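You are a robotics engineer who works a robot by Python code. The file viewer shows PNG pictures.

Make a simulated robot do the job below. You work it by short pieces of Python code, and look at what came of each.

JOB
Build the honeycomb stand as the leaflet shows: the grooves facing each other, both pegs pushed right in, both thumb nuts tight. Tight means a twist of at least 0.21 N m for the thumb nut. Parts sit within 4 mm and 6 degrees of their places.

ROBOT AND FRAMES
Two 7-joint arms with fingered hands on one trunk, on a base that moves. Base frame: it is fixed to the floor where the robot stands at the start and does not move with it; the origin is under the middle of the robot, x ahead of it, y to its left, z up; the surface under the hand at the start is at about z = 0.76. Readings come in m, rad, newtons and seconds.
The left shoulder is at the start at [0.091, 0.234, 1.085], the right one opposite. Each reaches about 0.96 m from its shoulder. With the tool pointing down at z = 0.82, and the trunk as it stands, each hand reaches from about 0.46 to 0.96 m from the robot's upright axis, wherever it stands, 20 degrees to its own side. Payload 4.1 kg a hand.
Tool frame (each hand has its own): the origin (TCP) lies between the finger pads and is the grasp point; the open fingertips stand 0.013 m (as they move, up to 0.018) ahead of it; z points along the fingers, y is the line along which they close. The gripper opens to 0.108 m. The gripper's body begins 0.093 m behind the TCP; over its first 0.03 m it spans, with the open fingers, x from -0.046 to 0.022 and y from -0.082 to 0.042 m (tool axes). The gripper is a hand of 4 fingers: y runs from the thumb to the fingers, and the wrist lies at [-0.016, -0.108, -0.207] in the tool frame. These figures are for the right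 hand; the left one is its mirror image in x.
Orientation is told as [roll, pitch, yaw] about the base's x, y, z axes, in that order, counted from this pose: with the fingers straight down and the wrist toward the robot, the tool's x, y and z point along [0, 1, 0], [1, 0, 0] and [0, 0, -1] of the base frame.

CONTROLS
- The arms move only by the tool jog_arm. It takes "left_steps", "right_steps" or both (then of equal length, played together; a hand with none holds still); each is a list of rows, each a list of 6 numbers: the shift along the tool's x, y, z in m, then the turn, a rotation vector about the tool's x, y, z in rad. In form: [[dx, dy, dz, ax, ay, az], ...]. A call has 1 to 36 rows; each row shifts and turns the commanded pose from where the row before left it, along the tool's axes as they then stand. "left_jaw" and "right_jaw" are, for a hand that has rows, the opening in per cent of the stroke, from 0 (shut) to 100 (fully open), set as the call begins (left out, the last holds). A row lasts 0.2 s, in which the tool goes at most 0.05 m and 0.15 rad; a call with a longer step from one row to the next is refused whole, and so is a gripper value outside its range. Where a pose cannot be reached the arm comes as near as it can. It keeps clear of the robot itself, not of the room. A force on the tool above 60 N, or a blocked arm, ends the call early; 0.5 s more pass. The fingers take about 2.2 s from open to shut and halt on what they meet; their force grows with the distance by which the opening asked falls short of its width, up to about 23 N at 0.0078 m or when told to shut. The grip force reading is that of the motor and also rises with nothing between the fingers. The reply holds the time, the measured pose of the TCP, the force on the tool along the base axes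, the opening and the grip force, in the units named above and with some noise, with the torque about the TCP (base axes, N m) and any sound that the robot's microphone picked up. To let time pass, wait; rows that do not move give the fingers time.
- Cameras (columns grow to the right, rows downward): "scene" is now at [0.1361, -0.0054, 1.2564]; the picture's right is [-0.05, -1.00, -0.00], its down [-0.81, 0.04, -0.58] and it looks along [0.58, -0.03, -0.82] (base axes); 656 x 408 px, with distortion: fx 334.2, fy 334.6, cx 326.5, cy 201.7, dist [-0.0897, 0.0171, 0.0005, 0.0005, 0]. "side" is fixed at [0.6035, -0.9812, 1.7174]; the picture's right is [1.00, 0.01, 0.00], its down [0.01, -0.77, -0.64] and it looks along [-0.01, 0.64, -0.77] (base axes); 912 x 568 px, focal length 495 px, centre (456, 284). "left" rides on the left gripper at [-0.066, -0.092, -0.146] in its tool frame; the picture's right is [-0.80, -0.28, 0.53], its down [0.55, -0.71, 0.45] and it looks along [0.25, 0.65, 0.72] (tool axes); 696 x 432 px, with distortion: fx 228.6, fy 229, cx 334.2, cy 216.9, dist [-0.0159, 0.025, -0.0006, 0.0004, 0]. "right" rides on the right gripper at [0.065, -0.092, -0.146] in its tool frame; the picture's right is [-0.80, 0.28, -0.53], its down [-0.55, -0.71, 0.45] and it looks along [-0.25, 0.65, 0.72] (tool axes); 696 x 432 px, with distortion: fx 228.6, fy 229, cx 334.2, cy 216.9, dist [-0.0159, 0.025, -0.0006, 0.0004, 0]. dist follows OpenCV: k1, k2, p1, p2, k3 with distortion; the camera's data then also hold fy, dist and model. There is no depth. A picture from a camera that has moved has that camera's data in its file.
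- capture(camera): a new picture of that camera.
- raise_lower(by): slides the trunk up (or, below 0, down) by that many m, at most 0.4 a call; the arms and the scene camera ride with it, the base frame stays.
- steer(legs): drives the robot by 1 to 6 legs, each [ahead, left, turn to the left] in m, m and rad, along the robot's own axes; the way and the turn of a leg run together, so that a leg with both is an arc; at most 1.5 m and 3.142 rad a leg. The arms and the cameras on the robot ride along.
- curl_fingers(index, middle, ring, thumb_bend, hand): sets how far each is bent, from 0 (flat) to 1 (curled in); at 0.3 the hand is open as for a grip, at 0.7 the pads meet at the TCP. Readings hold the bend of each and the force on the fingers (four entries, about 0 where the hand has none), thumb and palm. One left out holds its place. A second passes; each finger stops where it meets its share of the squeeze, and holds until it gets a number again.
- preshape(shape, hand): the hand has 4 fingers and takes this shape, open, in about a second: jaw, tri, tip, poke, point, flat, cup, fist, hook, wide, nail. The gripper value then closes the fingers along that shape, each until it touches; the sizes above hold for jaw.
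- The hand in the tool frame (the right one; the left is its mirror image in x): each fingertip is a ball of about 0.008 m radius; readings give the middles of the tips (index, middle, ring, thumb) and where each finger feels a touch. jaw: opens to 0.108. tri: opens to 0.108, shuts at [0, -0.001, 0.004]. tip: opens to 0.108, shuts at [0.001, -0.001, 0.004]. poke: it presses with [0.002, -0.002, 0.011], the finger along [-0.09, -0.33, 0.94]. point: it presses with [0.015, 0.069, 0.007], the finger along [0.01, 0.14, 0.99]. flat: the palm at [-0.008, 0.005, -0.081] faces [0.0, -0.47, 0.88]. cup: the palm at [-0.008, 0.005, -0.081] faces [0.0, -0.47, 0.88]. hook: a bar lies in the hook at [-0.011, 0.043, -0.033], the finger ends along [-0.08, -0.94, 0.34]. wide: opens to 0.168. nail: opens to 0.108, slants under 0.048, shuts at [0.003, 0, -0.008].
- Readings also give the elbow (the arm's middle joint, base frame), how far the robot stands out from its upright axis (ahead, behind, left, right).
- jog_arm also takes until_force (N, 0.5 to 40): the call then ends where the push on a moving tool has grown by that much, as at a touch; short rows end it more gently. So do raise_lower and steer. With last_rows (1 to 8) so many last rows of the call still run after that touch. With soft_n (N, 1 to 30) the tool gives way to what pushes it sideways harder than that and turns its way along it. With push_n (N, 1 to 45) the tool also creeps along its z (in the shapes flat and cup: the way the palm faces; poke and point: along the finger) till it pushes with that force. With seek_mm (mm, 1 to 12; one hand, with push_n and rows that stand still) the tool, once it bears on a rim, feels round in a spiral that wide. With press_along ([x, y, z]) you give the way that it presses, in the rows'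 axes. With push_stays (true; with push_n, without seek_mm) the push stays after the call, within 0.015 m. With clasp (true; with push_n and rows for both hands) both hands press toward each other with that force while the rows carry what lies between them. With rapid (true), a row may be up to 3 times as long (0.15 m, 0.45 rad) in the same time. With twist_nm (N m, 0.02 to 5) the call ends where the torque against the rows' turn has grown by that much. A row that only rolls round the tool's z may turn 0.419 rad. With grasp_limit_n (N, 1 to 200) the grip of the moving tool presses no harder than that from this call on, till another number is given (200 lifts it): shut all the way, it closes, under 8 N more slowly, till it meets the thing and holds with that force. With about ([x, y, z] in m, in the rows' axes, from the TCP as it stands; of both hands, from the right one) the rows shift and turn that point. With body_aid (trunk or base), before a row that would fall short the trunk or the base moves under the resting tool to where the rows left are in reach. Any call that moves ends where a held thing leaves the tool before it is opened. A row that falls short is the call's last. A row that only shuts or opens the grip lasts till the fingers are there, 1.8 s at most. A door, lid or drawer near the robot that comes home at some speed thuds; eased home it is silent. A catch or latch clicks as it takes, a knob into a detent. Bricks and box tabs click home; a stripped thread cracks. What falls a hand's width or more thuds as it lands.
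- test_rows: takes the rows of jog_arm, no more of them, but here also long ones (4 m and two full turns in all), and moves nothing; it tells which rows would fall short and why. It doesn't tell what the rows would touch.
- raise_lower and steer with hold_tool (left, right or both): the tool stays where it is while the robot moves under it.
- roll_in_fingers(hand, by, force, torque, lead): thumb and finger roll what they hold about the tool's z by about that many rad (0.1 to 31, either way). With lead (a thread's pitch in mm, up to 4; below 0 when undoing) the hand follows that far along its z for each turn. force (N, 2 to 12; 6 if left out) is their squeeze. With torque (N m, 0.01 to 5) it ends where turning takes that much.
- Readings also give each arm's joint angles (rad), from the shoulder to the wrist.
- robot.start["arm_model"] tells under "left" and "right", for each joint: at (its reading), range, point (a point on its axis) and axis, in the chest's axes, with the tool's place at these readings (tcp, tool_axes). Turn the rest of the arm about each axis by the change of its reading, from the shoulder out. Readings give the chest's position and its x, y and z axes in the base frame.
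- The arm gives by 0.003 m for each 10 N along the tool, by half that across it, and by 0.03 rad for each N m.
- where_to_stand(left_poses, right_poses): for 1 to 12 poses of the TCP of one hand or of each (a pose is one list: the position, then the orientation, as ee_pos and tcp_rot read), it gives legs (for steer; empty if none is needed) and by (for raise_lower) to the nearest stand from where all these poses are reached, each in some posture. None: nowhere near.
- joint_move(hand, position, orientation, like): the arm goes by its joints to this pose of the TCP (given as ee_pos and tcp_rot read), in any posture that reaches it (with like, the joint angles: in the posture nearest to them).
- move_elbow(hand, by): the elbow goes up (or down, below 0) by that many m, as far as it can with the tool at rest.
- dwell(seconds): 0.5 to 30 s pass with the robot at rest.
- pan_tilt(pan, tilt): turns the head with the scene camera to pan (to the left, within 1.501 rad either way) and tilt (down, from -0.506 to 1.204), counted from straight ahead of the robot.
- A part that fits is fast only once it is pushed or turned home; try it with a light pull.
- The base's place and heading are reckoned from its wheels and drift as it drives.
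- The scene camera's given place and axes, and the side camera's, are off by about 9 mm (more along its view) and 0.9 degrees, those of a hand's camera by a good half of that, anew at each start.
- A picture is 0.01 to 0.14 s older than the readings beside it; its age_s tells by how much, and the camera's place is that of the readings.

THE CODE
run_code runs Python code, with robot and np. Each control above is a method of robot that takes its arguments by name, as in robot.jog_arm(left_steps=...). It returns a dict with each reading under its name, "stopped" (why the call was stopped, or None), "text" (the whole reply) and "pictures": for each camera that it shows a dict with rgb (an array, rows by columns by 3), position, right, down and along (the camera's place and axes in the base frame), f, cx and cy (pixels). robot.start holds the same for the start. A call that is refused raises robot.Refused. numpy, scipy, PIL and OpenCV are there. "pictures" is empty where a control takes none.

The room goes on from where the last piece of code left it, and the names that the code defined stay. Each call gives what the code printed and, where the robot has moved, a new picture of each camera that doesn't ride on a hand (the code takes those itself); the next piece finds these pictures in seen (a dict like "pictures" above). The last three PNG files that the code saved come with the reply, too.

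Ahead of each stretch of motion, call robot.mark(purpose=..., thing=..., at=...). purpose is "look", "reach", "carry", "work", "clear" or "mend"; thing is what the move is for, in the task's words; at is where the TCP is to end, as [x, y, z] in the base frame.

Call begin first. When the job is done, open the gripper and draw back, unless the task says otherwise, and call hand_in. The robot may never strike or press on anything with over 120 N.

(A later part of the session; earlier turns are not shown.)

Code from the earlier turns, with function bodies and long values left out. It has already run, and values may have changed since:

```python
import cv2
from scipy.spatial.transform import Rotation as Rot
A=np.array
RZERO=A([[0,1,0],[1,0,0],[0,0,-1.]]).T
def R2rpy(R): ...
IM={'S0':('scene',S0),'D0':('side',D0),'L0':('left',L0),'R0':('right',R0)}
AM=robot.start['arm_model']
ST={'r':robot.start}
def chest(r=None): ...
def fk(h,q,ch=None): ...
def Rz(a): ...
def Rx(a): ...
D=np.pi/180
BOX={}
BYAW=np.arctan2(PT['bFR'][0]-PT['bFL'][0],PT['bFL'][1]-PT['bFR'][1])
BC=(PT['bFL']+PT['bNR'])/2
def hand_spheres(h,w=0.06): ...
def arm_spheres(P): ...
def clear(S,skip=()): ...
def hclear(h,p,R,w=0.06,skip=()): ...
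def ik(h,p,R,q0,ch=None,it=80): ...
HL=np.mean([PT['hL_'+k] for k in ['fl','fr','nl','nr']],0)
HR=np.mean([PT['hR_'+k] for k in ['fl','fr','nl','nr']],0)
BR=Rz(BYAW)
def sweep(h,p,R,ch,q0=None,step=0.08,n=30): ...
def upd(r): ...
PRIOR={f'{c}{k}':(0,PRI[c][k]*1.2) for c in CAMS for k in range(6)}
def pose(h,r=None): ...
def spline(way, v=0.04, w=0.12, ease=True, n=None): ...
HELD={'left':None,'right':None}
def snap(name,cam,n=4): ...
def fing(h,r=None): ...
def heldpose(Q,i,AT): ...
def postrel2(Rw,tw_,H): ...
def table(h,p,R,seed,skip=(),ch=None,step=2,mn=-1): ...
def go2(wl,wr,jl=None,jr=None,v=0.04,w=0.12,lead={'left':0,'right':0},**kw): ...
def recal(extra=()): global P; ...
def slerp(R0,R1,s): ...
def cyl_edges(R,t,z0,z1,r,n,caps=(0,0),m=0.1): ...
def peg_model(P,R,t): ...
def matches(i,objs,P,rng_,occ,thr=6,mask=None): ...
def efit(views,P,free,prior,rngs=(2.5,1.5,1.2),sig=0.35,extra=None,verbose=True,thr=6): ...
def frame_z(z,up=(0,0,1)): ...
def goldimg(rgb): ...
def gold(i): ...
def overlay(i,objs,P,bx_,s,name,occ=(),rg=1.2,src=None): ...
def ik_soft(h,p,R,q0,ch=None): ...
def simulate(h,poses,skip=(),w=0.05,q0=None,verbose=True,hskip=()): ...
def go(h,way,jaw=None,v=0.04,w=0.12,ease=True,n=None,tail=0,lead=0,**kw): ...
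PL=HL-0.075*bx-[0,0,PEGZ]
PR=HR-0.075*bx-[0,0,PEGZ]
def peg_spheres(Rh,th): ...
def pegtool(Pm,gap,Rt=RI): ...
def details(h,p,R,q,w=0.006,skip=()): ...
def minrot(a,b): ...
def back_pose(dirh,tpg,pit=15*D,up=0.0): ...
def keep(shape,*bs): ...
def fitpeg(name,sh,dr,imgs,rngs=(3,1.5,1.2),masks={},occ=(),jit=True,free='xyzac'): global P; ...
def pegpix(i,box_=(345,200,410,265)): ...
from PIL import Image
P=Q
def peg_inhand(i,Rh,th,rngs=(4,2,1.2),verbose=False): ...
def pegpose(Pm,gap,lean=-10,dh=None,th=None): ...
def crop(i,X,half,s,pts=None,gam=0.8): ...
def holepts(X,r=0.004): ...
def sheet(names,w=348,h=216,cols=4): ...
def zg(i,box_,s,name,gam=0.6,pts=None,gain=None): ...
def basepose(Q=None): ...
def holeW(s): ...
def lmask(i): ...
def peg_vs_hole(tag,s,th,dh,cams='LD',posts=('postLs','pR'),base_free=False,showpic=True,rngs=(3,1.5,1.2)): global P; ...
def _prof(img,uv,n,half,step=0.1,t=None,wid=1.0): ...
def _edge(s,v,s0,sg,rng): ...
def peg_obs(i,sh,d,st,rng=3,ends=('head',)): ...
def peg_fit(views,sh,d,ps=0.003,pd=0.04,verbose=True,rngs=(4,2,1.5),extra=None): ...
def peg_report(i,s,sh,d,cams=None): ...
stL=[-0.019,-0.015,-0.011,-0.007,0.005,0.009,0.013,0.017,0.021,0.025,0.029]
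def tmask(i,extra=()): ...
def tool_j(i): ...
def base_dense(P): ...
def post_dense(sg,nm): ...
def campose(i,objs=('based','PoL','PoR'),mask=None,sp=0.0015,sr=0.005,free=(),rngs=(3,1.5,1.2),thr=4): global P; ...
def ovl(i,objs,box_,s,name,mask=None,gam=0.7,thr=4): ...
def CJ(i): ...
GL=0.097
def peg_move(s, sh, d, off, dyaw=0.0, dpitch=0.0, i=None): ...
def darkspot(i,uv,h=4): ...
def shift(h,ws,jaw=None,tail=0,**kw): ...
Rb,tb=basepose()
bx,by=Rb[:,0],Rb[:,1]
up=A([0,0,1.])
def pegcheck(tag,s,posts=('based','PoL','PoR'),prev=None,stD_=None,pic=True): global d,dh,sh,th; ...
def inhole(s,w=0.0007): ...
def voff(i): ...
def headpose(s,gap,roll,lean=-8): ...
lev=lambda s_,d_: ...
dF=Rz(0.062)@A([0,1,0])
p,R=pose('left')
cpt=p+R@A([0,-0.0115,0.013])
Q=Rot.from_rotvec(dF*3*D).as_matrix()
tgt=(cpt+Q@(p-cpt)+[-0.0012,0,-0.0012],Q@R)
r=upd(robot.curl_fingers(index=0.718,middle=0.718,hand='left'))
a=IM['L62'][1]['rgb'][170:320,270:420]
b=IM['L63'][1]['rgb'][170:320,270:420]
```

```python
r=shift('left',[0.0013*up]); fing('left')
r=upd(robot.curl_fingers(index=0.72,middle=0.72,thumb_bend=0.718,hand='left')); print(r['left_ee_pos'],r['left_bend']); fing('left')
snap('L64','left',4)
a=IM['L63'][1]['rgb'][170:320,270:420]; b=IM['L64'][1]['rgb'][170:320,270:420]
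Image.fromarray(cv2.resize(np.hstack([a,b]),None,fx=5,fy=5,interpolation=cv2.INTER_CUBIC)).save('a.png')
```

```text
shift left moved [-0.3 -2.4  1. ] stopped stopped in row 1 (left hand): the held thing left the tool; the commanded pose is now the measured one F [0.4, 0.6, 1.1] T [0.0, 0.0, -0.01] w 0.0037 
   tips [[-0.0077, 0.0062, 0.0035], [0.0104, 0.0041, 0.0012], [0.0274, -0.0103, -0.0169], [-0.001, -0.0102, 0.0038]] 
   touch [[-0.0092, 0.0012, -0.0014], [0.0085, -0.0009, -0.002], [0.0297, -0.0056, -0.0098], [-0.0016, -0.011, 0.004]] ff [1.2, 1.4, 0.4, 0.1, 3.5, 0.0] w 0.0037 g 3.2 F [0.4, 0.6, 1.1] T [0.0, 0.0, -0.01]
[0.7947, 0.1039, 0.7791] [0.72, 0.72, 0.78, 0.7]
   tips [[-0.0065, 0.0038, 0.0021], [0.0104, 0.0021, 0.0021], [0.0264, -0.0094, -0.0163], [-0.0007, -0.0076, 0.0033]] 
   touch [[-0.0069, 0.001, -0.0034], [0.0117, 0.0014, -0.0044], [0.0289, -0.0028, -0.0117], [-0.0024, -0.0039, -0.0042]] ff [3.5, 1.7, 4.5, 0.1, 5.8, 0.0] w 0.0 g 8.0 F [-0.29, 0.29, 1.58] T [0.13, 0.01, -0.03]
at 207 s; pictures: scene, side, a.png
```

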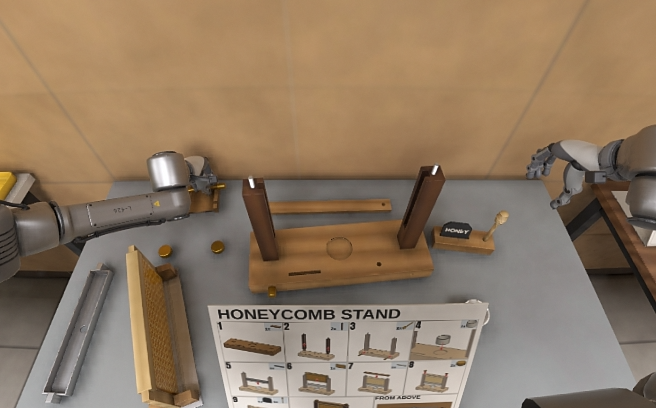

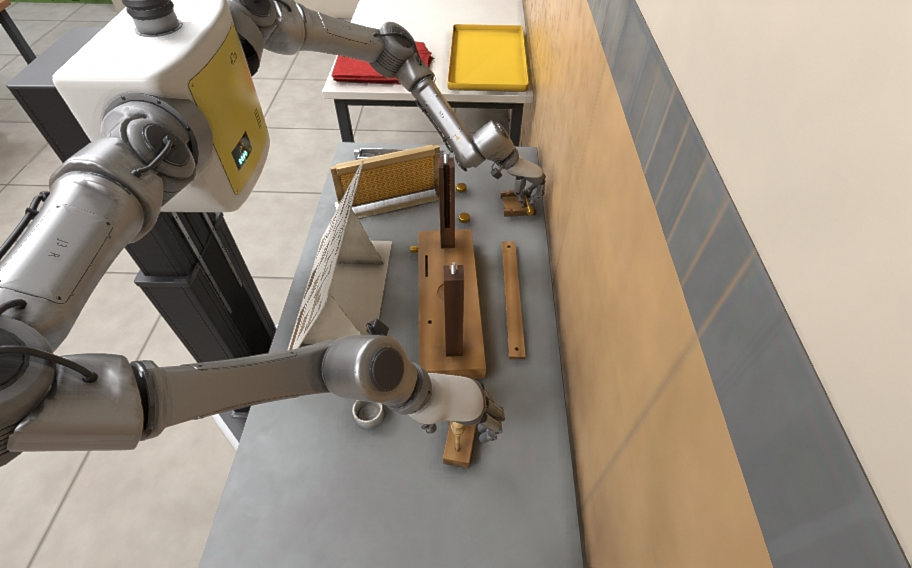

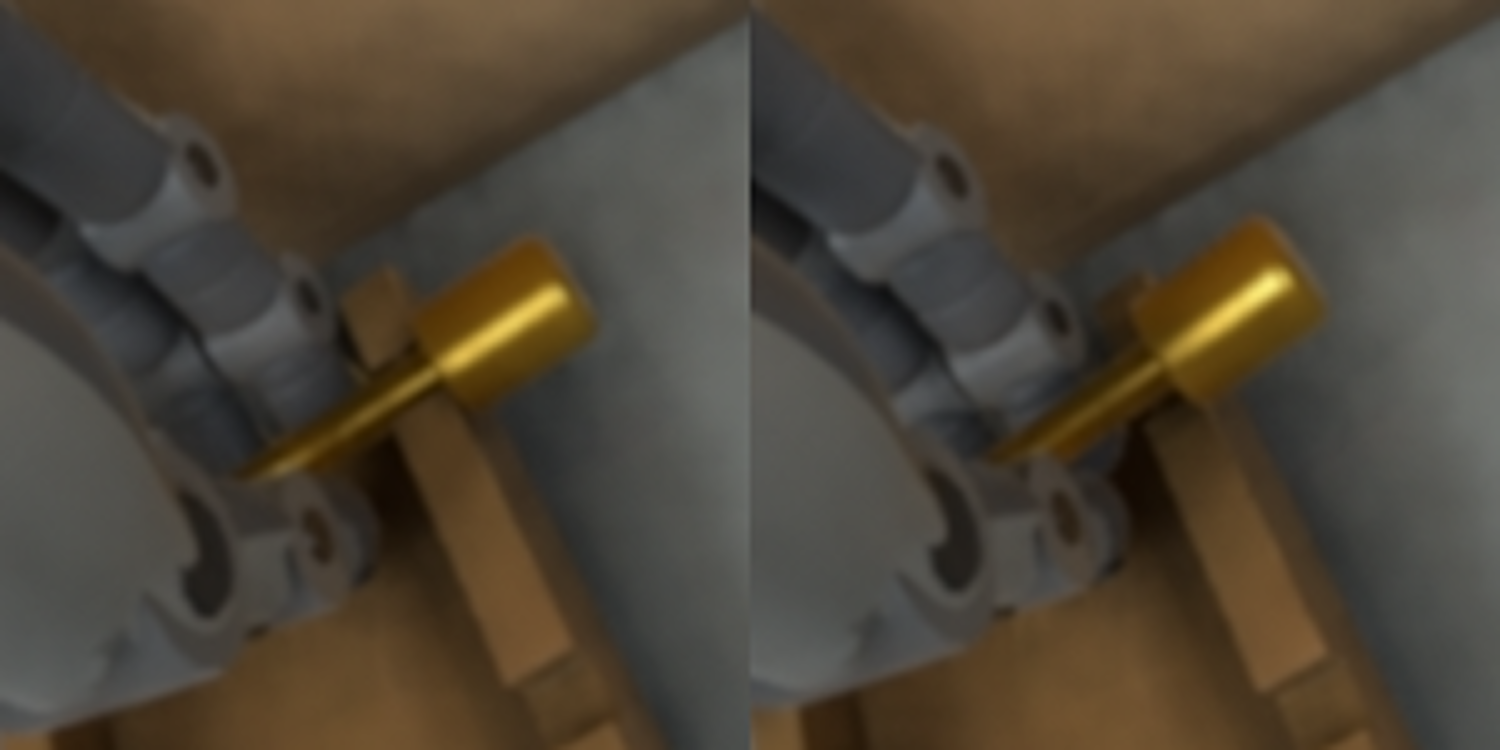

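```python
p,R=pose('left'); robot.mark(purpose='carry',thing='peg',at=list(map(float,holeW(-1)-0.072*bx)))
r=go('left',[(p+[-0.002,0,0.012],R),(p+[-0.015,0,0.035],R)],v=0.008,tail=1); print(r['left_bend']); fing('left')
snap('L65','left',6); snap('D65','side',6)
p,R=tool_j('L65'); th=A([-0.029,-0.002,-0.007]); dh=A([1,0.0,0.02])
sh,d=peg_fit({'L65':(stL[:4]+[0.005,0.009,0.013,0.017],('head',))},p+R@th,R@dh,ps=0.002,pd=0.05); peg_report('L65',-1,sh,d,['L65','D65'])
```

```text
go left 8 rows; stopped stopped in row 3 (left hand): the held thing left the tool; the commanded pose is now the measured one err [ 14.4  -0.2 -31.4] [-0.1 -0.  -0. ] F [0.7, 0.1, -0.9] w 0.0 q [0.82, 0.853, -1.412, 1.405, 0.375, -0.705, 1.429] elb [0.4168, 0.2809, 1.137]  clr (0.077, 'comb0')
[0.72, 0.72, 0.78, 0.7]
   tips [[-0.0088, 0.0032, 0.0016], [0.0108, 0.0026, 0.0003], [0.0288, -0.0093, -0.0153], [-0.0009, -0.0092, 0.0034]] 
   touch [None, [0.0117, 0.0009, -0.0044], [0.0258, -0.002, -0.01], None] ff [0.1, 1.9, 1.4, 0.0, 0.0, 0.0] w 0.0 g 1.6 F [0.7, 0.1, -0.9] T [0.0, 0.01, 0.02]
  L65 res px [0.02] radii []
tip - hole (base axes, mm) [311.6 569.5  -5.2] dir [ 0.004  1.    -0.021]  in hand: sh [-26.6  -2.   -7.2] dir [ 1.    -0.004  0.015] tip [70.4 -2.4 -5.7]
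at 208 s; pictures: scene, side, a.png
```

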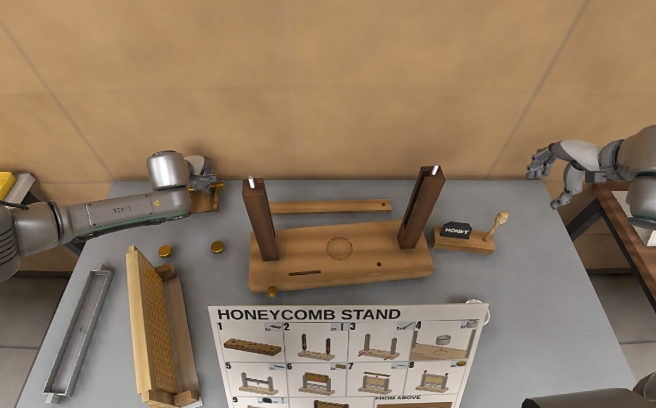

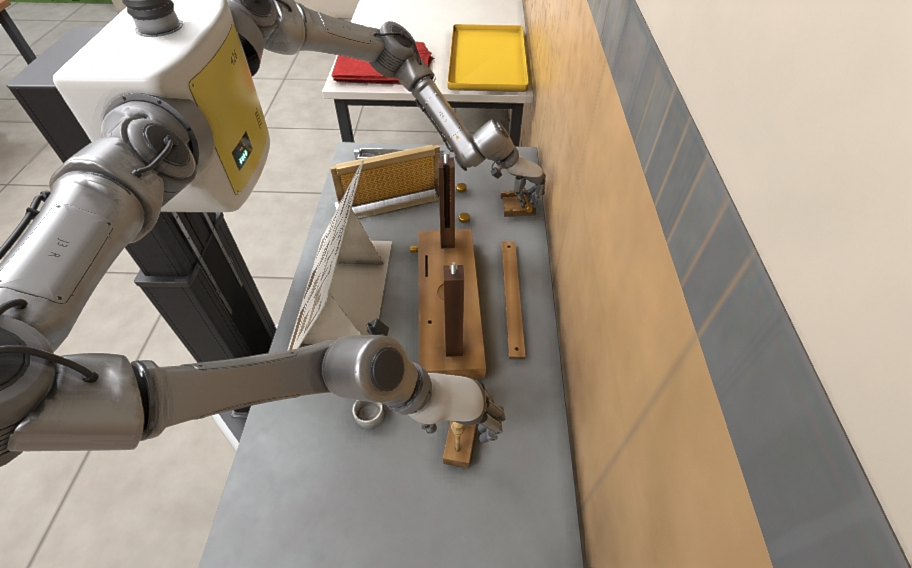

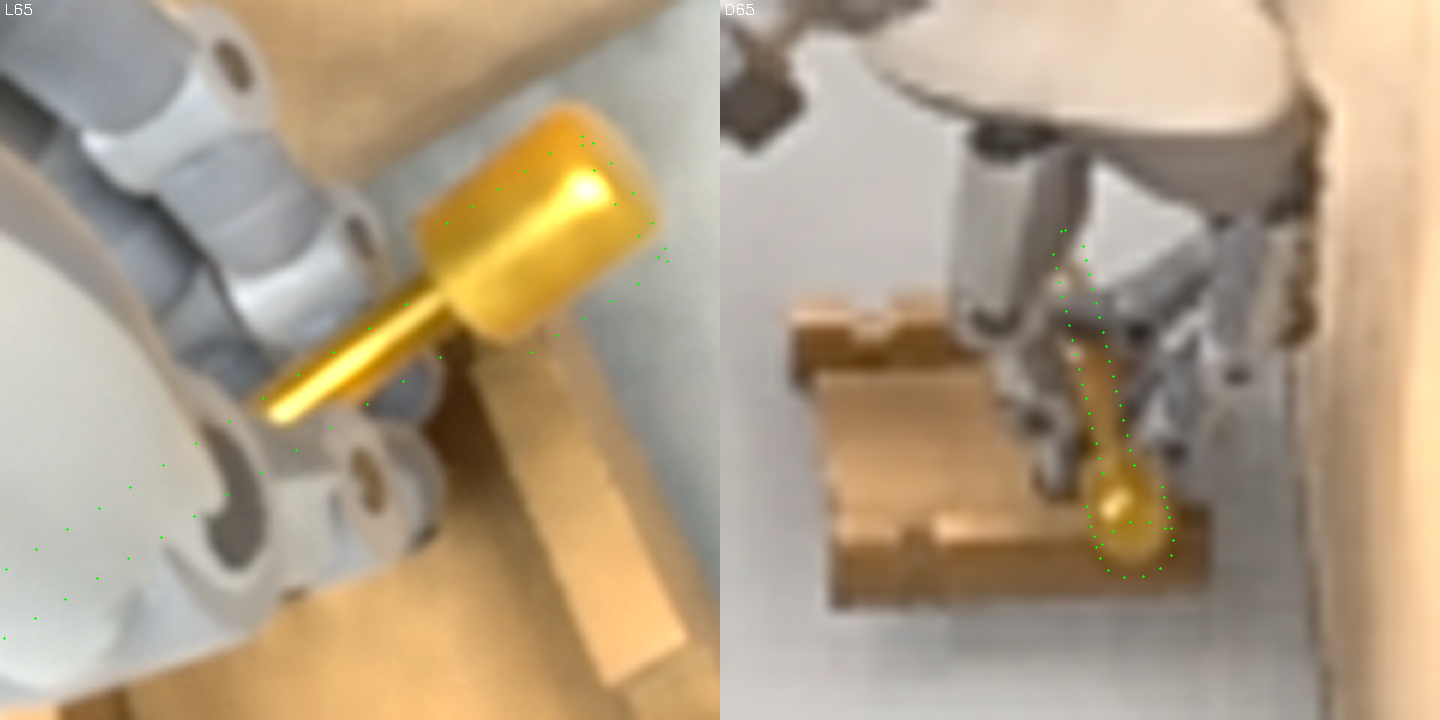

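```python
r=upd(robot.curl_fingers(index=0.70,middle=0.695,hand='left')); print(r['left_ee_pos'],r['left_bend']); fing('left')
r=upd(robot.curl_fingers(thumb_bend=0.722,hand='left')); print(r['left_ee_pos'],r['left_bend']); fing('left')
snap('L66','left',4)
a=IM['L65'][1]['rgb'][170:320,270:420]; b=IM['L66'][1]['rgb'][170:320,270:420]
Image.fromarray(cv2.resize(np.hstack([a,b]),None,fx=5,fy=5,interpolation=cv2.INTER_CUBIC)).save('a.png')
```

```text
[0.794, 0.1036, 0.7829] [0.7, 0.71, 0.77, 0.69]
   tips [[-0.0074, 0.0059, 0.0038], [0.0105, 0.0074, 0.0024], [0.0278, -0.008, -0.0159], [-0.0009, -0.0092, 0.0034]] 
   touch [None, [0.0113, 0.0041, -0.002], [0.0271, 0.0015, -0.0097], [-0.0017, -0.0044, -0.0061]] ff [0.1, 2.0, 1.5, 0.1, 0.4, 0.0] w 0.0017 g 1.6 F [-0.03, 0.04, -0.35] T [0.03, 0.01, 0.0]
[0.7939, 0.1037, 0.7829] [0.69, 0.7, 0.77, 0.71]
   tips [[-0.0081, 0.0082, 0.0052], [0.0113, 0.0076, 0.0026], [0.0268, -0.0068, -0.0145], [-0.0021, -0.0058, 0.0024]] 
   touch [[-0.0081, 0.0052, -0.0027], [0.0111, 0.0054, -0.0033], [0.0275, 0.0018, -0.0084], [-0.0025, -0.0001, -0.0035]] ff [0.4, 1.1, 0.9, 0.1, 0.8, 0.1] w 0.0006 g 1.4 F [0.03, 0.02, 0.09] T [0.04, 0.01, -0.01]
at 211 s; pictures: scene, side, a.png
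```

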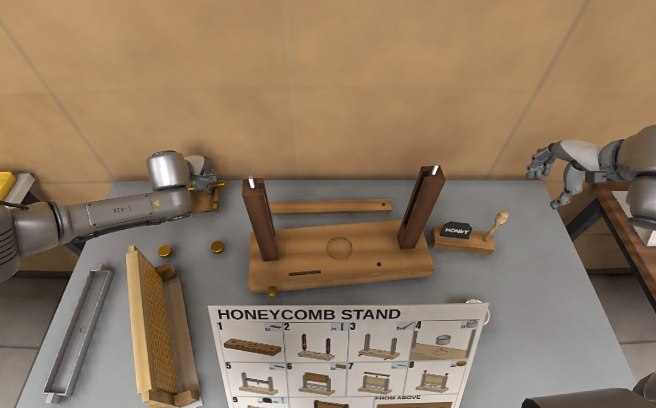

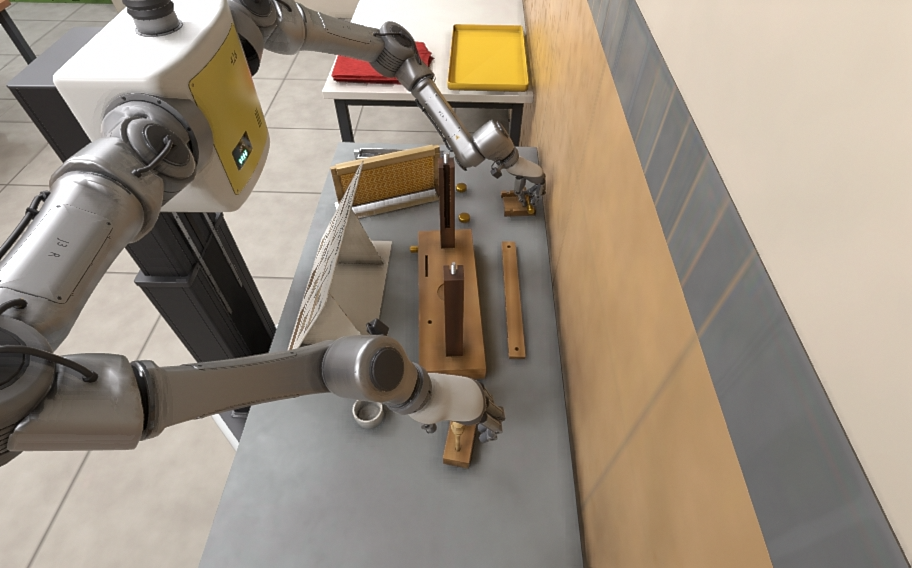

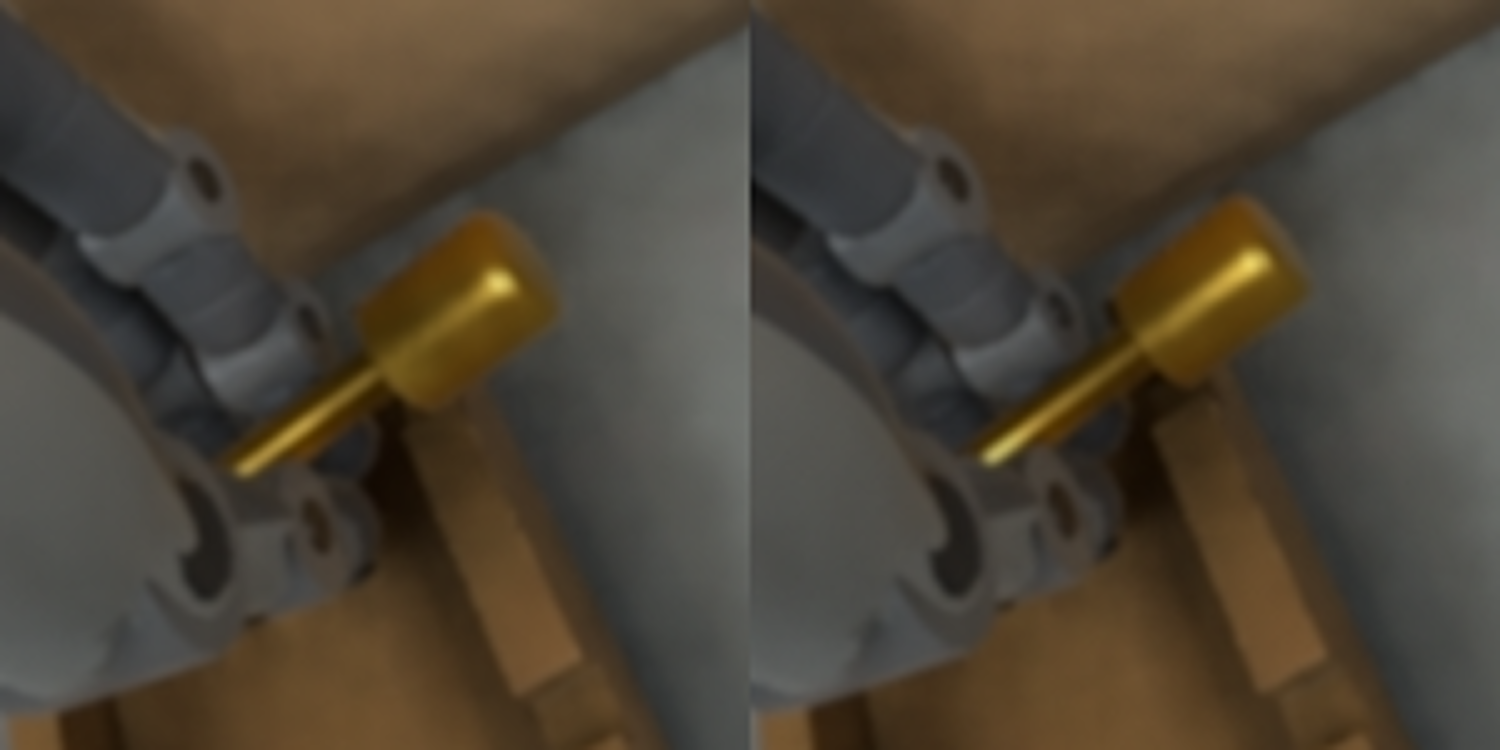

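```python
def fitbase(imgs,free=('bx','by','byaw')):
    global P,BC,BR,BYAW,bx,by,Rb,tb
    old=A([P[k] for k in ('bx','by','byaw')]); V={i:(['based','PoL','PoR'],['easel','gus1','gus2']) for i in imgs}
    pr=dict(PRIOR); pr.update({k:(P[k],0.01) for k in free}); Q=efit(V,P,list(free),pr,rngs=(2.5,1.5,1.2)); return A([Q[k] for k in ('bx','by','byaw')])-old
snap('D66','side',8); snap('S66','scene',6)
print('D36',fitbase(['D36'])*1e3); print('D66',fitbase(['D66'])*1e3); print('S36',fitbase(['S36'])*1e3); print('S66',fitbase(['S66'])*1e3)
p,R=tool_j('L65'); snap('L66','left',6); p,R=tool_j('L66')
th=A([-0.027,0.0035,-0.0068]); dh=A([1,-0.03,0.035])
touchc=lambda s_,d_:list((R.T@(s_+d_*0.028-p)-[0,0.003,-0.0058])[1:]/0.001)+list((R.T@(s_+d_*0.055-p)-[0,0.002,-0.0048])[1:]/0.001)
sh,d=peg_fit({'L66':(stL[:4]+[0.005,0.009,0.013,0.017,0.021],('head',))},p+R@th,R@dh/np.linalg.norm(dh),ps=0.003,pd=0.05,extra=touchc); peg_report('L66',-1,sh,d,['L66','D66'])
th,dh=R.T@(sh-p),R.T@d
```

```text
{'D36': (452, 0.11)}
bx=0.5744(0.0) by=-0.2499(0.2) byaw=0.0692(0.3)
D36 [-0.1426  0.4628  0.3369]
{'D66': (451, 0.1)}
bx=0.5751(0.0) by=-0.2498(0.2) byaw=0.0649(0.3)
D66 [ 0.5888  0.5303 -3.968 ]
{'S36': (599, 0.18)}
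bx=0.5743(0.1) by=-0.2503(0.1) byaw=0.0699(0.6)
S36 [-0.2531  0.019   1.0207]
{'S66': (588, 0.18)}
bx=0.5749(0.1) by=-0.2503(0.1) byaw=0.0663(0.6)
S66 [ 0.3938  0.0206 -2.5679]
  L66 res px [0.03, -0.06, 0.02, -0.0, 0.04, 0.01, -0.15, 0.08, 0.04, -0.0] radii [(-19, np.float64(8.63)), (-15, np.float64(8.71)), (-11, np.float64(8.58)), (-7, np.float64(8.66)), (5, np.float64(3.1)), (9, np.float64(3.5)), (13, np.float64(3.76)), (17, np.float64(3.49)), (21, np.float64(3.41))]
tip - hole (base axes, mm) [313.8 567.9  -7.9] dir [-0.032  0.998 -0.048]  in hand: sh [-28.1   3.9  -6.8] dir [ 0.998 -0.039  0.042] tip [68.7  0.  -2.8]
at 211 s; pictures: a.png
```

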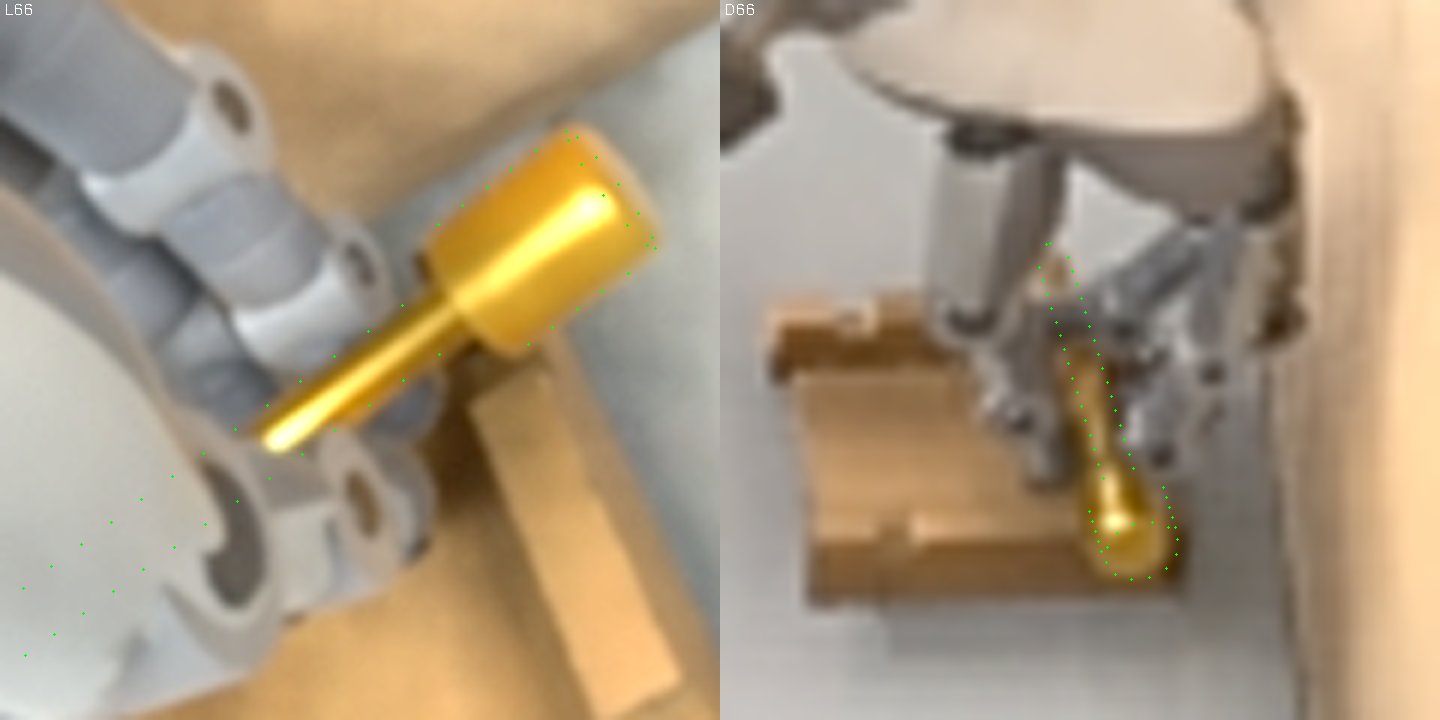

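```python
def setbase(x,y,yaw):
    global BC,BR,BYAW,bx,by,Rb,tb,HL,HR,PL,PR
    P['bx'],P['by'],P['byaw']=x,y,yaw; Rb,tb=basepose(); BC,BR,BYAW=tb.copy(),Rb.copy(),yaw; bx,by=Rb[:,0],Rb[:,1]
    HL,HR=tb+Rb@[0.005,0.16,0],tb+Rb@[0.005,-0.16,0]; PL,PR=holeW(1),holeW(-1)
    BOX['base']=(tb-[0,0,0.026],A([0.07,0.21,0.026]),Rb)
    for n,Hh in (('L',HL),('R',HR)):
        BOX['post'+n]=(Hh+[0,0,0.125],A([0.018,0.018,0.125]),Rb); BOX['stud'+n]=(Hh+[0,0,0.2625],A([0.004,0.004,0.0125]),Rb)
print(BOX['base'],BOX['postL'],BOX['studL'])
setbase(0.5752,-0.2503,0.0649)
BOX['pegLh']=(PL-bx*0.012,A([0.012,0.009,0.009]),Rb)
Rh=frame_z(dh,(0,0,-1)); HELD['left']=peg_spheres(Rh,th)
def pegpose(s,gap,lean,dh,th):
    R0=BR@Rx(lean*D)@Rz(-90*D)@RZERO; R1=minrot(R0@dh,bx)@R0
    return holeW(s)-gap*bx-R1@(th+dh*GL),R1
for lean in (-15,-10,-5,0,5):
    pI,RI2=pegpose(-1,0.005,lean,dh,th)
    for seed in ([0.97,0.96,-2.04,1.99,-0.43,-0.13,1.25],):
        q_,ok=ik('left',pI,RI2,A(seed))[:2]; print(lean,pI,ok,np.round(q_,2),fk('left',q_)[2][3]); details('left',pI,RI2,q_,w=0.003)
```

```text
(array([ 0.5745, -0.2503,  0.786 ]), array([0.07 , 0.21 , 0.025]), array([[ 0.9976, -0.0688,  0.    ],
       [ 0.0688,  0.9976,  0.    ],
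       [ 0.    ,  0.    ,  1.    ]])) (array([ 0.5685, -0.0904,  0.936 ]), array([0.018, 0.018, 0.125]), array([[ 0.9976, -0.0688,  0.    ],
       [ 0.0688,  0.9976,  0.    ],
       [ 0.    ,  0.    ,  1.    ]])) (array([ 0.5685, -0.0904,  1.073 ]), array([0.003, 0.003, 0.013]), array([[ 0.9976, -0.0688,  0.    ],
       [ 0.0688,  0.9976,  0.    ],
       [ 0.    ,  0.    ,  1.    ]]))
-15 [ 0.4422 -0.4181  0.7873] True [ 1.06  0.21 -1.95  1.59 -0.23 -0.34  1.34] [0.4926 0.0413 1.1017]
      [('table', 'hand', 32, 0.015), ('easel', 'arm', 18, 0.036), ('efoot', 'hand', 11, 0.024), ('postL', 'arm', 9, 0.018)]
-10 [ 0.4422 -0.4176  0.7874] True [ 1.18  0.16 -2.03  1.61 -0.11 -0.39  1.37] [0.5102 0.0133 1.1354]
      [('table', 'hand', 32, 0.016), ('easel', 'arm', 18, 0.031), ('efoot', 'hand', 11, 0.023), ('postL', 'arm', 9, -0.004), ('studL', 'arm', 9, 0.014)]
-5 [ 0.4421 -0.417   0.7876] True [ 1.29  0.11 -2.1   1.62  0.02 -0.41  1.4 ] [ 0.521 -0.017  1.168]
      [('table', 'hand', 32, 0.017), ('easel', 'hand', 33, 0.026), ('easel', 'arm', 18, 0.026), ('efoot', 'hand', 11, 0.023), ('postL', 'arm', 9, -0.003), ('studL', 'arm', 9, 0.003)]
0 [ 0.4421 -0.4165  0.7878] True [ 1.39  0.05 -2.16  1.63  0.15 -0.42  1.41] [ 0.5252 -0.0491  1.1989]
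      [('table', 'hand', 11, 0.016), ('easel', 'hand', 33, 0.022), ('easel', 'arm', 18, 0.023), ('efoot', 'hand', 11, 0.022), ('gus2', 'hand', 33, 0.026), ('postL', 'arm', 9, 0.016), ('studL', 'arm', 9, 0.013)]
5 [ 0.4421 -0.4161  0.7881] True [ 1.49 -0.02 -2.21  1.62  0.29 -0.4   1.42] [ 0.5233 -0.0825  1.2284]
      [('table', 'hand', 11, 0.016), ('easel', 'hand', 33, 0.019), ('easel', 'arm', 18, 0.022), ('efoot', 'hand', 11, 0.022), ('gus2', 'hand', 33, 0.016)]
at 211 s; pictures: none, as the robot has not moved
```

```python
pI,RI2=pegpose(-1,0.005,-3,dh,th)
table('left',pI,RI2,A([1.29,0.11,-2.1,1.62,0.02,-0.41,1.4]))
```

```text
     [ 1.76 -0.22 -2.5   1.44 -0.84 -0.39  2.94] [ 0.49 -0.17  1.29] (0.025, 'easel')
     [ 1.67 -0.14 -2.43  1.46 -0.72 -0.34  2.68] [ 0.51 -0.14  1.27] (0.025, 'easel')
     [ 1.6  -0.08 -2.37  1.49 -0.57 -0.32  2.42] [ 0.52 -0.11  1.26] (0.025, 'easel')
     [ 1.54 -0.03 -2.32  1.52 -0.41 -0.32  2.16] [ 0.52 -0.09  1.24] (0.025, 'easel')
     [ 1.47  0.01 -2.26  1.55 -0.25 -0.34  1.91] [ 0.53 -0.07  1.22] (0.02, 'studL')
     [ 1.4   0.05 -2.2   1.59 -0.09 -0.37  1.66] [ 0.53 -0.05  1.2 ] (0.007, 'studL')
     [ 1.33  0.09 -2.12  1.63  0.07 -0.42  1.41] [ 0.52 -0.03  1.18] (0.003, 'postL')
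     [ 1.24  0.12 -2.03  1.66  0.21 -0.48  1.16] [ 0.52 -0.01  1.15] (0.0, 'postL')
     [ 1.14  0.15 -1.93  1.68  0.33 -0.55  0.92] [0.5  0.01 1.12] (0.01, 'postL')
     [ 1.02  0.16 -1.8   1.7   0.42 -0.64  0.68] [0.48 0.03 1.09] (0.025, 'easel')
     [ 0.88  0.17 -1.66  1.71  0.48 -0.75  0.46] [0.45 0.04 1.05] (0.019, 'easel')
     [ 0.74  0.14 -1.51  1.72  0.51 -0.86  0.25] [0.42 0.04 1.01] (-0.004, 'easel')
     [ 0.59  0.1  -1.37  1.71  0.5  -0.98  0.05] [0.37 0.03 0.98] (-0.025, 'easel')
     [ 0.43  0.03 -1.22  1.7   0.47 -1.09 -0.15] [0.32 0.02 0.95] (-0.055, 'easel')
     [ 0.29 -0.07 -1.08  1.69  0.41 -1.19 -0.34] [ 0.27 -0.01  0.93] (-0.048, 'gus1')
     [ 0.15 -0.19 -0.95  1.66  0.33 -1.27 -0.54] [ 0.22 -0.05  0.93] (-0.039, 'easel')
     [ 0.03 -0.32 -0.83  1.64  0.23 -1.34 -0.74] [ 0.18 -0.1   0.94] (-0.04, 'easel')
at 211 s; pictures: none, as the robot has not moved
```

```python
def sim2(h,poses,q0,w=0.01,ch=None,skip=(),hskip=(),held=True):
    q=A(q0); lo,hi=A(AM[h]['range']).T; out=[]; Hs=hand_spheres(h,w)
    for p,R in poses:
        q,ok=ik_soft(h,p,R,q,ch); Pj=fk(h,q,ch)[2]; S=Hs.copy(); S[:,:3]=S[:,:3]@R.T+p
        ca=clear(arm_spheres(Pj),skip); chh=clear(S,tuple(skip)+tuple(hskip)); co=(9,None)
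        if held and HELD[h] is not None: S=HELD[h].copy(); S[:,:3]=S[:,:3]@R.T+p; co=clear(S,tuple(skip)+tuple(hskip))
        out.append((q.copy(),ok,ca,chh,co,Pj[3].copy(),min(np.minimum(q-lo,hi-q))))
    return out
def summ(o,tag=''):
    f=lambda j:min((x[j]+(k,) for k,x in enumerate(o)),key=lambda t:t[0])
    dq=max(np.abs(o[k+1][0]-o[k][0]).max() for k in range(len(o)-1)) if len(o)>1 else 0
    print(tag,len(o),'arm',f(2),'hand',f(3),'held',f(4),'bad',[k for k,x in enumerate(o) if not x[1]],'marg %.2f dq %.2f'%(min(x[6] for x in o),dq),'q',np.round(o[-1][0],2),'elb',np.round(o[-1][5],2))
p,R=pose('left'); q0=A(ST['r']['left_joint angles'])
pI,RI2=pegpose(-1,0.005,0,dh,th); pA=pI+A([0.016,0.004,0.04])
def route(kind):
    if kind=='over':
        return [(p+[-0.012,0,0.05],R),(A([0.74,0.05,0.97]),slerp(R,RI2,0.15)),(A([0.66,-0.10,1.12]),slerp(R,RI2,0.5)),(A([0.55,-0.27,1.10]),slerp(R,RI2,0.9)),(A([0.49,-0.33,0.95]),RI2),(A([0.475,-0.385,0.86]),RI2),(pA,RI2)]
    if kind=='front':
        return [(p+[-0.012,0,0.05],R),(A([0.66,0.08,0.875]),slerp(R,RI2,0.3)),(A([0.53,0.015,0.88]),slerp(R,RI2,0.8)),(A([0.468,-0.07,0.845]),RI2),(A([0.47,-0.25,0.84]),RI2),(A([0.468,-0.36,0.835]),RI2),(pA,RI2)]
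    if kind=='behind':
        return [(p+[-0.012,0,0.05],R),(A([0.76,0.0,0.93]),slerp(R,RI2,0.15)),(A([0.70,-0.18,0.99]),slerp(R,RI2,0.45)),(A([0.58,-0.29,0.98]),slerp(R,RI2,0.85)),(A([0.49,-0.34,0.91]),RI2),(A([0.475,-0.385,0.85]),RI2),(pA,RI2)]
sw=sweep('left',p,R,chest(),q0); print([(k,np.round(fk('left',x)[2][3][2],2)) for k,x in enumerate(sw)])
for kind in ('over','front','behind'):
    ps=spline([(p,R)]+route(kind)+[(pI,RI2)],0.03,0.1)
    for ez in (1.137,1.22,1.28):
        qs=min(sw,key=lambda x:abs(fk('left',x)[2][3][2]-ez)+0.01*np.abs(x-q0).sum())
        summ(sim2('left',ps,qs,hskip=('pegrest','sup1','sup2','table','wall')),f'{kind} {ez}')
```

```text
[(0, np.float64(1.27)), (1, np.float64(1.26)), (2, np.float64(1.26)), (3, np.float64(1.25)), (4, np.float64(1.24)), (5, np.float64(1.23)), (6, np.float64(1.22)), (7, np.float64(1.21)), (8, np.float64(1.19)), (9, np.float64(1.18)), (10, np.float64(1.17)), (11, np.float64(1.15)), (12, np.float64(1.13)), (13, np.float64(1.12)), (14, np.float64(1.1)), (15, np.float64(1.08)), (16, np.float64(1.07)), (17, np.float64(1.05)), (18, np.float64(1.03)), (19, np.float64(1.02)), (20, np.float64(1.0)), (21, np.float64(0.99)), (22, np.float64(0.98)), (23, np.float64(0.97)), (24, np.float64(0.97)), (25, np.float64(0.96)), (26, np.float64(0.96)), (27, np.float64(0.97)), (28, np.float64(0.97)), (29, np.float64(0.98)), (30, np.float64(0.98)), (31, np.float64(0.99)), (32, np.float64(1.0)), (33, np.float64(1.02)), (34, np.float64(1.03)), (35, np.float64(1.04)), (36, np.float64(1.06)), (37, np.float64(1.07)), (38, np.float64(1.09)), (39, np.float64(1.1)), (40, np.float64(1.12)), (41, np.float64(1.13)), (42, np.float64(1.15))]
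over 1.137 36 arm (0.01, 'postL', 32) hand (0.012, 'easel', 31) held (-0.003, 'base', 34) bad [] marg 0.22 dq 0.09 q [ 0.99  0.15 -1.75  1.7   0.51 -0.73  0.58] elb [0.48 0.02 1.08]
over 1.22 36 arm (0.005, 'postL', 35) hand (0.012, 'easel', 31) held (-0.003, 'base', 34) bad [] marg 0.26 dq 0.09 q [ 1.28  0.1  -2.04  1.66  0.32 -0.51  1.1 ] elb [ 0.52 -0.02  1.16]
over 1.28 36 arm (0.005, 'postL', 35) hand (0.012, 'easel', 31) held (-0.003, 'base', 34) bad [] marg 0.26 dq 0.14 q [ 1.28  0.1  -2.04  1.66  0.32 -0.51  1.1 ] elb [ 0.52 -0.02  1.16]
front 1.137 34 arm (0.007, 'postL', 30) hand (0.01, 'easel', 21) held (-0.004, 'base', 32) bad [] marg 0.26 dq 0.10 q [ 1.08  0.14 -1.83  1.7   0.48 -0.67  0.71] elb [0.49 0.01 1.1 ]
front 1.22 34 arm (0.01, 'studL', 33) hand (0.01, 'easel', 21) held (-0.004, 'base', 32) bad [] marg 0.29 dq 0.09 q [ 1.36  0.06 -2.13  1.64  0.2  -0.44  1.33] elb [ 0.52 -0.04  1.19]
front 1.28 34 arm (0.012, 'studL', 33) hand (0.01, 'easel', 21) held (-0.004, 'base', 32) bad [] marg 0.27 dq 0.14 q [ 1.38  0.05 -2.15  1.63  0.17 -0.43  1.39] elb [ 0.52 -0.05  1.2 ]
behind 1.137 32 arm (0.008, 'postL', 28) hand (0.014, 'easel', 26) held (-0.002, 'base', 30) bad [] marg 0.42 dq 0.08 q [ 1.04  0.14 -1.79  1.7   0.5  -0.7   0.64] elb [0.49 0.02 1.09]
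behind 1.22 32 arm (0.012, 'studL', 31) hand (0.014, 'easel', 26) held (-0.002, 'base', 30) bad [] marg 0.42 dq 0.08 q [ 1.38  0.05 -2.15  1.63  0.17 -0.42  1.39] elb [ 0.52 -0.05  1.2 ]
behind 1.28 32 arm (0.013, 'studL', 31) hand (0.014, 'easel', 26) held (-0.002, 'base', 30) bad [] marg 0.29 dq 0.14 q [ 1.39  0.05 -2.16  1.63  0.14 -0.42  1.42] elb [ 0.53 -0.05  1.2 ]
at 211 s; pictures: none, as the robot has not moved
```

```python
c0,cR=chest()
pA=pI+A([0.003,0.004,0.035])
for dz in (0.0,0.12):
    ch=(c0+[0,0,dz],cR); print('dz',dz)
    for lean in (0,-6):
        pI,RI2=pegpose(-1,0.005,lean,dh,th); print(' lean',lean)
        out=sweep('left',pI,RI2,ch,A([1.29,0.11,-2.1,1.62,0.02,-0.41,1.4]))
        for qq in out[:20:2]:
            Pj=fk('left',qq,ch)[2]; S=arm_spheres(Pj); print('    ',np.round(qq,2),np.round(Pj[3],2),clear(S,('easel',)),clear(S)[0])
```

```text
dz 0.0
 lean 0
     [ 1.77 -0.23 -2.49  1.42 -0.82 -0.32  2.94] [ 0.49 -0.17  1.3 ] (0.069, 'gus2') 0.023
     [ 1.7  -0.17 -2.44  1.45 -0.68 -0.29  2.68] [ 0.5  -0.15  1.28] (0.069, 'gus2') 0.023
     [ 1.64 -0.11 -2.39  1.48 -0.51 -0.29  2.42] [ 0.51 -0.13  1.27] (0.069, 'gus2') 0.023
     [ 1.59 -0.07 -2.35  1.52 -0.34 -0.3   2.17] [ 0.52 -0.11  1.25] (0.059, 'studL') 0.023
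     [ 1.53 -0.03 -2.3   1.55 -0.17 -0.33  1.92] [ 0.52 -0.09  1.24] (0.041, 'studL') 0.023
     [ 1.47  0.01 -2.23  1.59 -0.01 -0.37  1.67] [ 0.53 -0.07  1.22] (0.025, 'studL') 0.023
     [ 1.39  0.05 -2.16  1.63  0.15 -0.42  1.42] [ 0.53 -0.05  1.2 ] (0.013, 'studL') 0.013
     [ 1.3   0.09 -2.07  1.66  0.28 -0.48  1.17] [ 0.52 -0.03  1.17] (0.007, 'postL') 0.007
     [ 1.2   0.12 -1.96  1.68  0.4  -0.57  0.93] [ 0.51 -0.01  1.14] (0.007, 'postL') 0.007
     [ 1.07  0.14 -1.83  1.7   0.48 -0.67  0.71] [0.49 0.01 1.1 ] (0.022, 'postL') 0.022
 lean -6
     [ 1.73 -0.21 -2.51  1.45 -0.85 -0.45  2.92] [ 0.5  -0.16  1.29] (0.077, 'gus2') 0.027
     [ 1.64 -0.11 -2.42  1.46 -0.77 -0.39  2.67] [ 0.51 -0.12  1.27] (0.073, 'studL') 0.027
     [ 1.55 -0.05 -2.35  1.49 -0.64 -0.35  2.41] [ 0.52 -0.09  1.24] (0.043, 'studL') 0.027
     [ 1.48  0.01 -2.29  1.52 -0.48 -0.34  2.16] [ 0.53 -0.07  1.22] (0.019, 'studL') 0.019
     [ 1.41  0.05 -2.23  1.55 -0.33 -0.35  1.9 ] [ 0.53 -0.05  1.2 ] (0.002, 'studL') 0.002
     [ 1.34  0.09 -2.16  1.59 -0.17 -0.37  1.65] [ 0.52 -0.03  1.18] (-0.003, 'studL') -0.003
     [ 1.27  0.12 -2.09  1.62 -0.01 -0.41  1.4 ] [ 0.52 -0.01  1.16] (-0.005, 'postL') -0.005
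     [ 1.18  0.15 -2.    1.65  0.13 -0.46  1.15] [0.51 0.01 1.14] (0.001, 'postL') 0.001
     [ 1.08  0.17 -1.9   1.68  0.26 -0.53  0.9 ] [0.5  0.02 1.11] (0.017, 'postL') 0.017
     [ 0.97  0.19 -1.77  1.7   0.37 -0.61  0.67] [0.47 0.04 1.07] (0.037, 'postL') 0.027
dz 0.12
 lean 0
     [ 1.35 -0.25 -2.49  1.02 -1.13 -0.15  2.97] [ 0.47 -0.13  1.28] (0.069, 'gus2') 0.023
     [ 1.3  -0.2  -2.44  1.04 -0.97 -0.13  2.71] [ 0.48 -0.12  1.27] (0.069, 'gus2') 0.023
     [ 1.26 -0.16 -2.41  1.07 -0.78 -0.14  2.46] [ 0.48 -0.1   1.26] (0.069, 'gus2') 0.023
     [ 1.23 -0.14 -2.38  1.1  -0.59 -0.15  2.21] [ 0.48 -0.09  1.25] (0.059, 'studL') 0.023
     [ 1.2  -0.11 -2.35  1.14 -0.4  -0.18  1.97] [ 0.48 -0.08  1.24] (0.052, 'studL') 0.023
     [ 1.16 -0.08 -2.3   1.18 -0.22 -0.21  1.72] [ 0.48 -0.07  1.23] (0.047, 'studL') 0.023
     [ 1.12 -0.06 -2.24  1.22 -0.05 -0.25  1.46] [ 0.47 -0.06  1.22] (0.046, 'studL') 0.023
     [ 1.06 -0.03 -2.17  1.25  0.11 -0.29  1.21] [ 0.47 -0.04  1.2 ] (0.047, 'postL') 0.023
     [ 1.   -0.   -2.07  1.29  0.26 -0.35  0.96] [ 0.46 -0.03  1.19] (0.05, 'postL') 0.023
     [ 0.92  0.02 -1.96  1.31  0.37 -0.42  0.71] [ 0.44 -0.01  1.17] (0.059, 'postL') 0.023
 lean -6
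     [ 1.29 -0.19 -2.46  1.04 -1.18 -0.25  2.92] [ 0.48 -0.11  1.26] (0.076, 'studL') 0.027
     [ 1.2  -0.11 -2.32  1.04 -1.14 -0.17  2.69] [ 0.48 -0.08  1.24] (0.048, 'studL') 0.027
     [ 1.14 -0.07 -2.25  1.06 -0.99 -0.14  2.43] [ 0.48 -0.06  1.22] (0.034, 'studL') 0.027
     [ 1.09 -0.04 -2.22  1.09 -0.81 -0.14  2.18] [ 0.47 -0.05  1.21] (0.03, 'studL') 0.027
     [ 1.06 -0.02 -2.19  1.12 -0.62 -0.16  1.93] [ 0.47 -0.04  1.2 ] (0.032, 'studL') 0.027
     [ 1.02  0.   -2.15  1.15 -0.43 -0.18  1.68] [ 0.46 -0.03  1.19] (0.034, 'postL') 0.027
     [ 0.98  0.02 -2.11  1.19 -0.24 -0.21  1.43] [ 0.46 -0.02  1.18] (0.038, 'postL') 0.027
     [ 0.94  0.04 -2.05  1.23 -0.07 -0.24  1.18] [ 0.45 -0.01  1.17] (0.045, 'postL') 0.027
     [ 0.88  0.06 -1.97  1.27  0.1  -0.29  0.93] [0.44 0.   1.16] (0.055, 'postL') 0.027
     [ 0.82  0.07 -1.88  1.3   0.24 -0.35  0.68] [0.42 0.01 1.14] (0.069, 'postL') 0.019
at 211 s; pictures: none, as the robot has not moved
```

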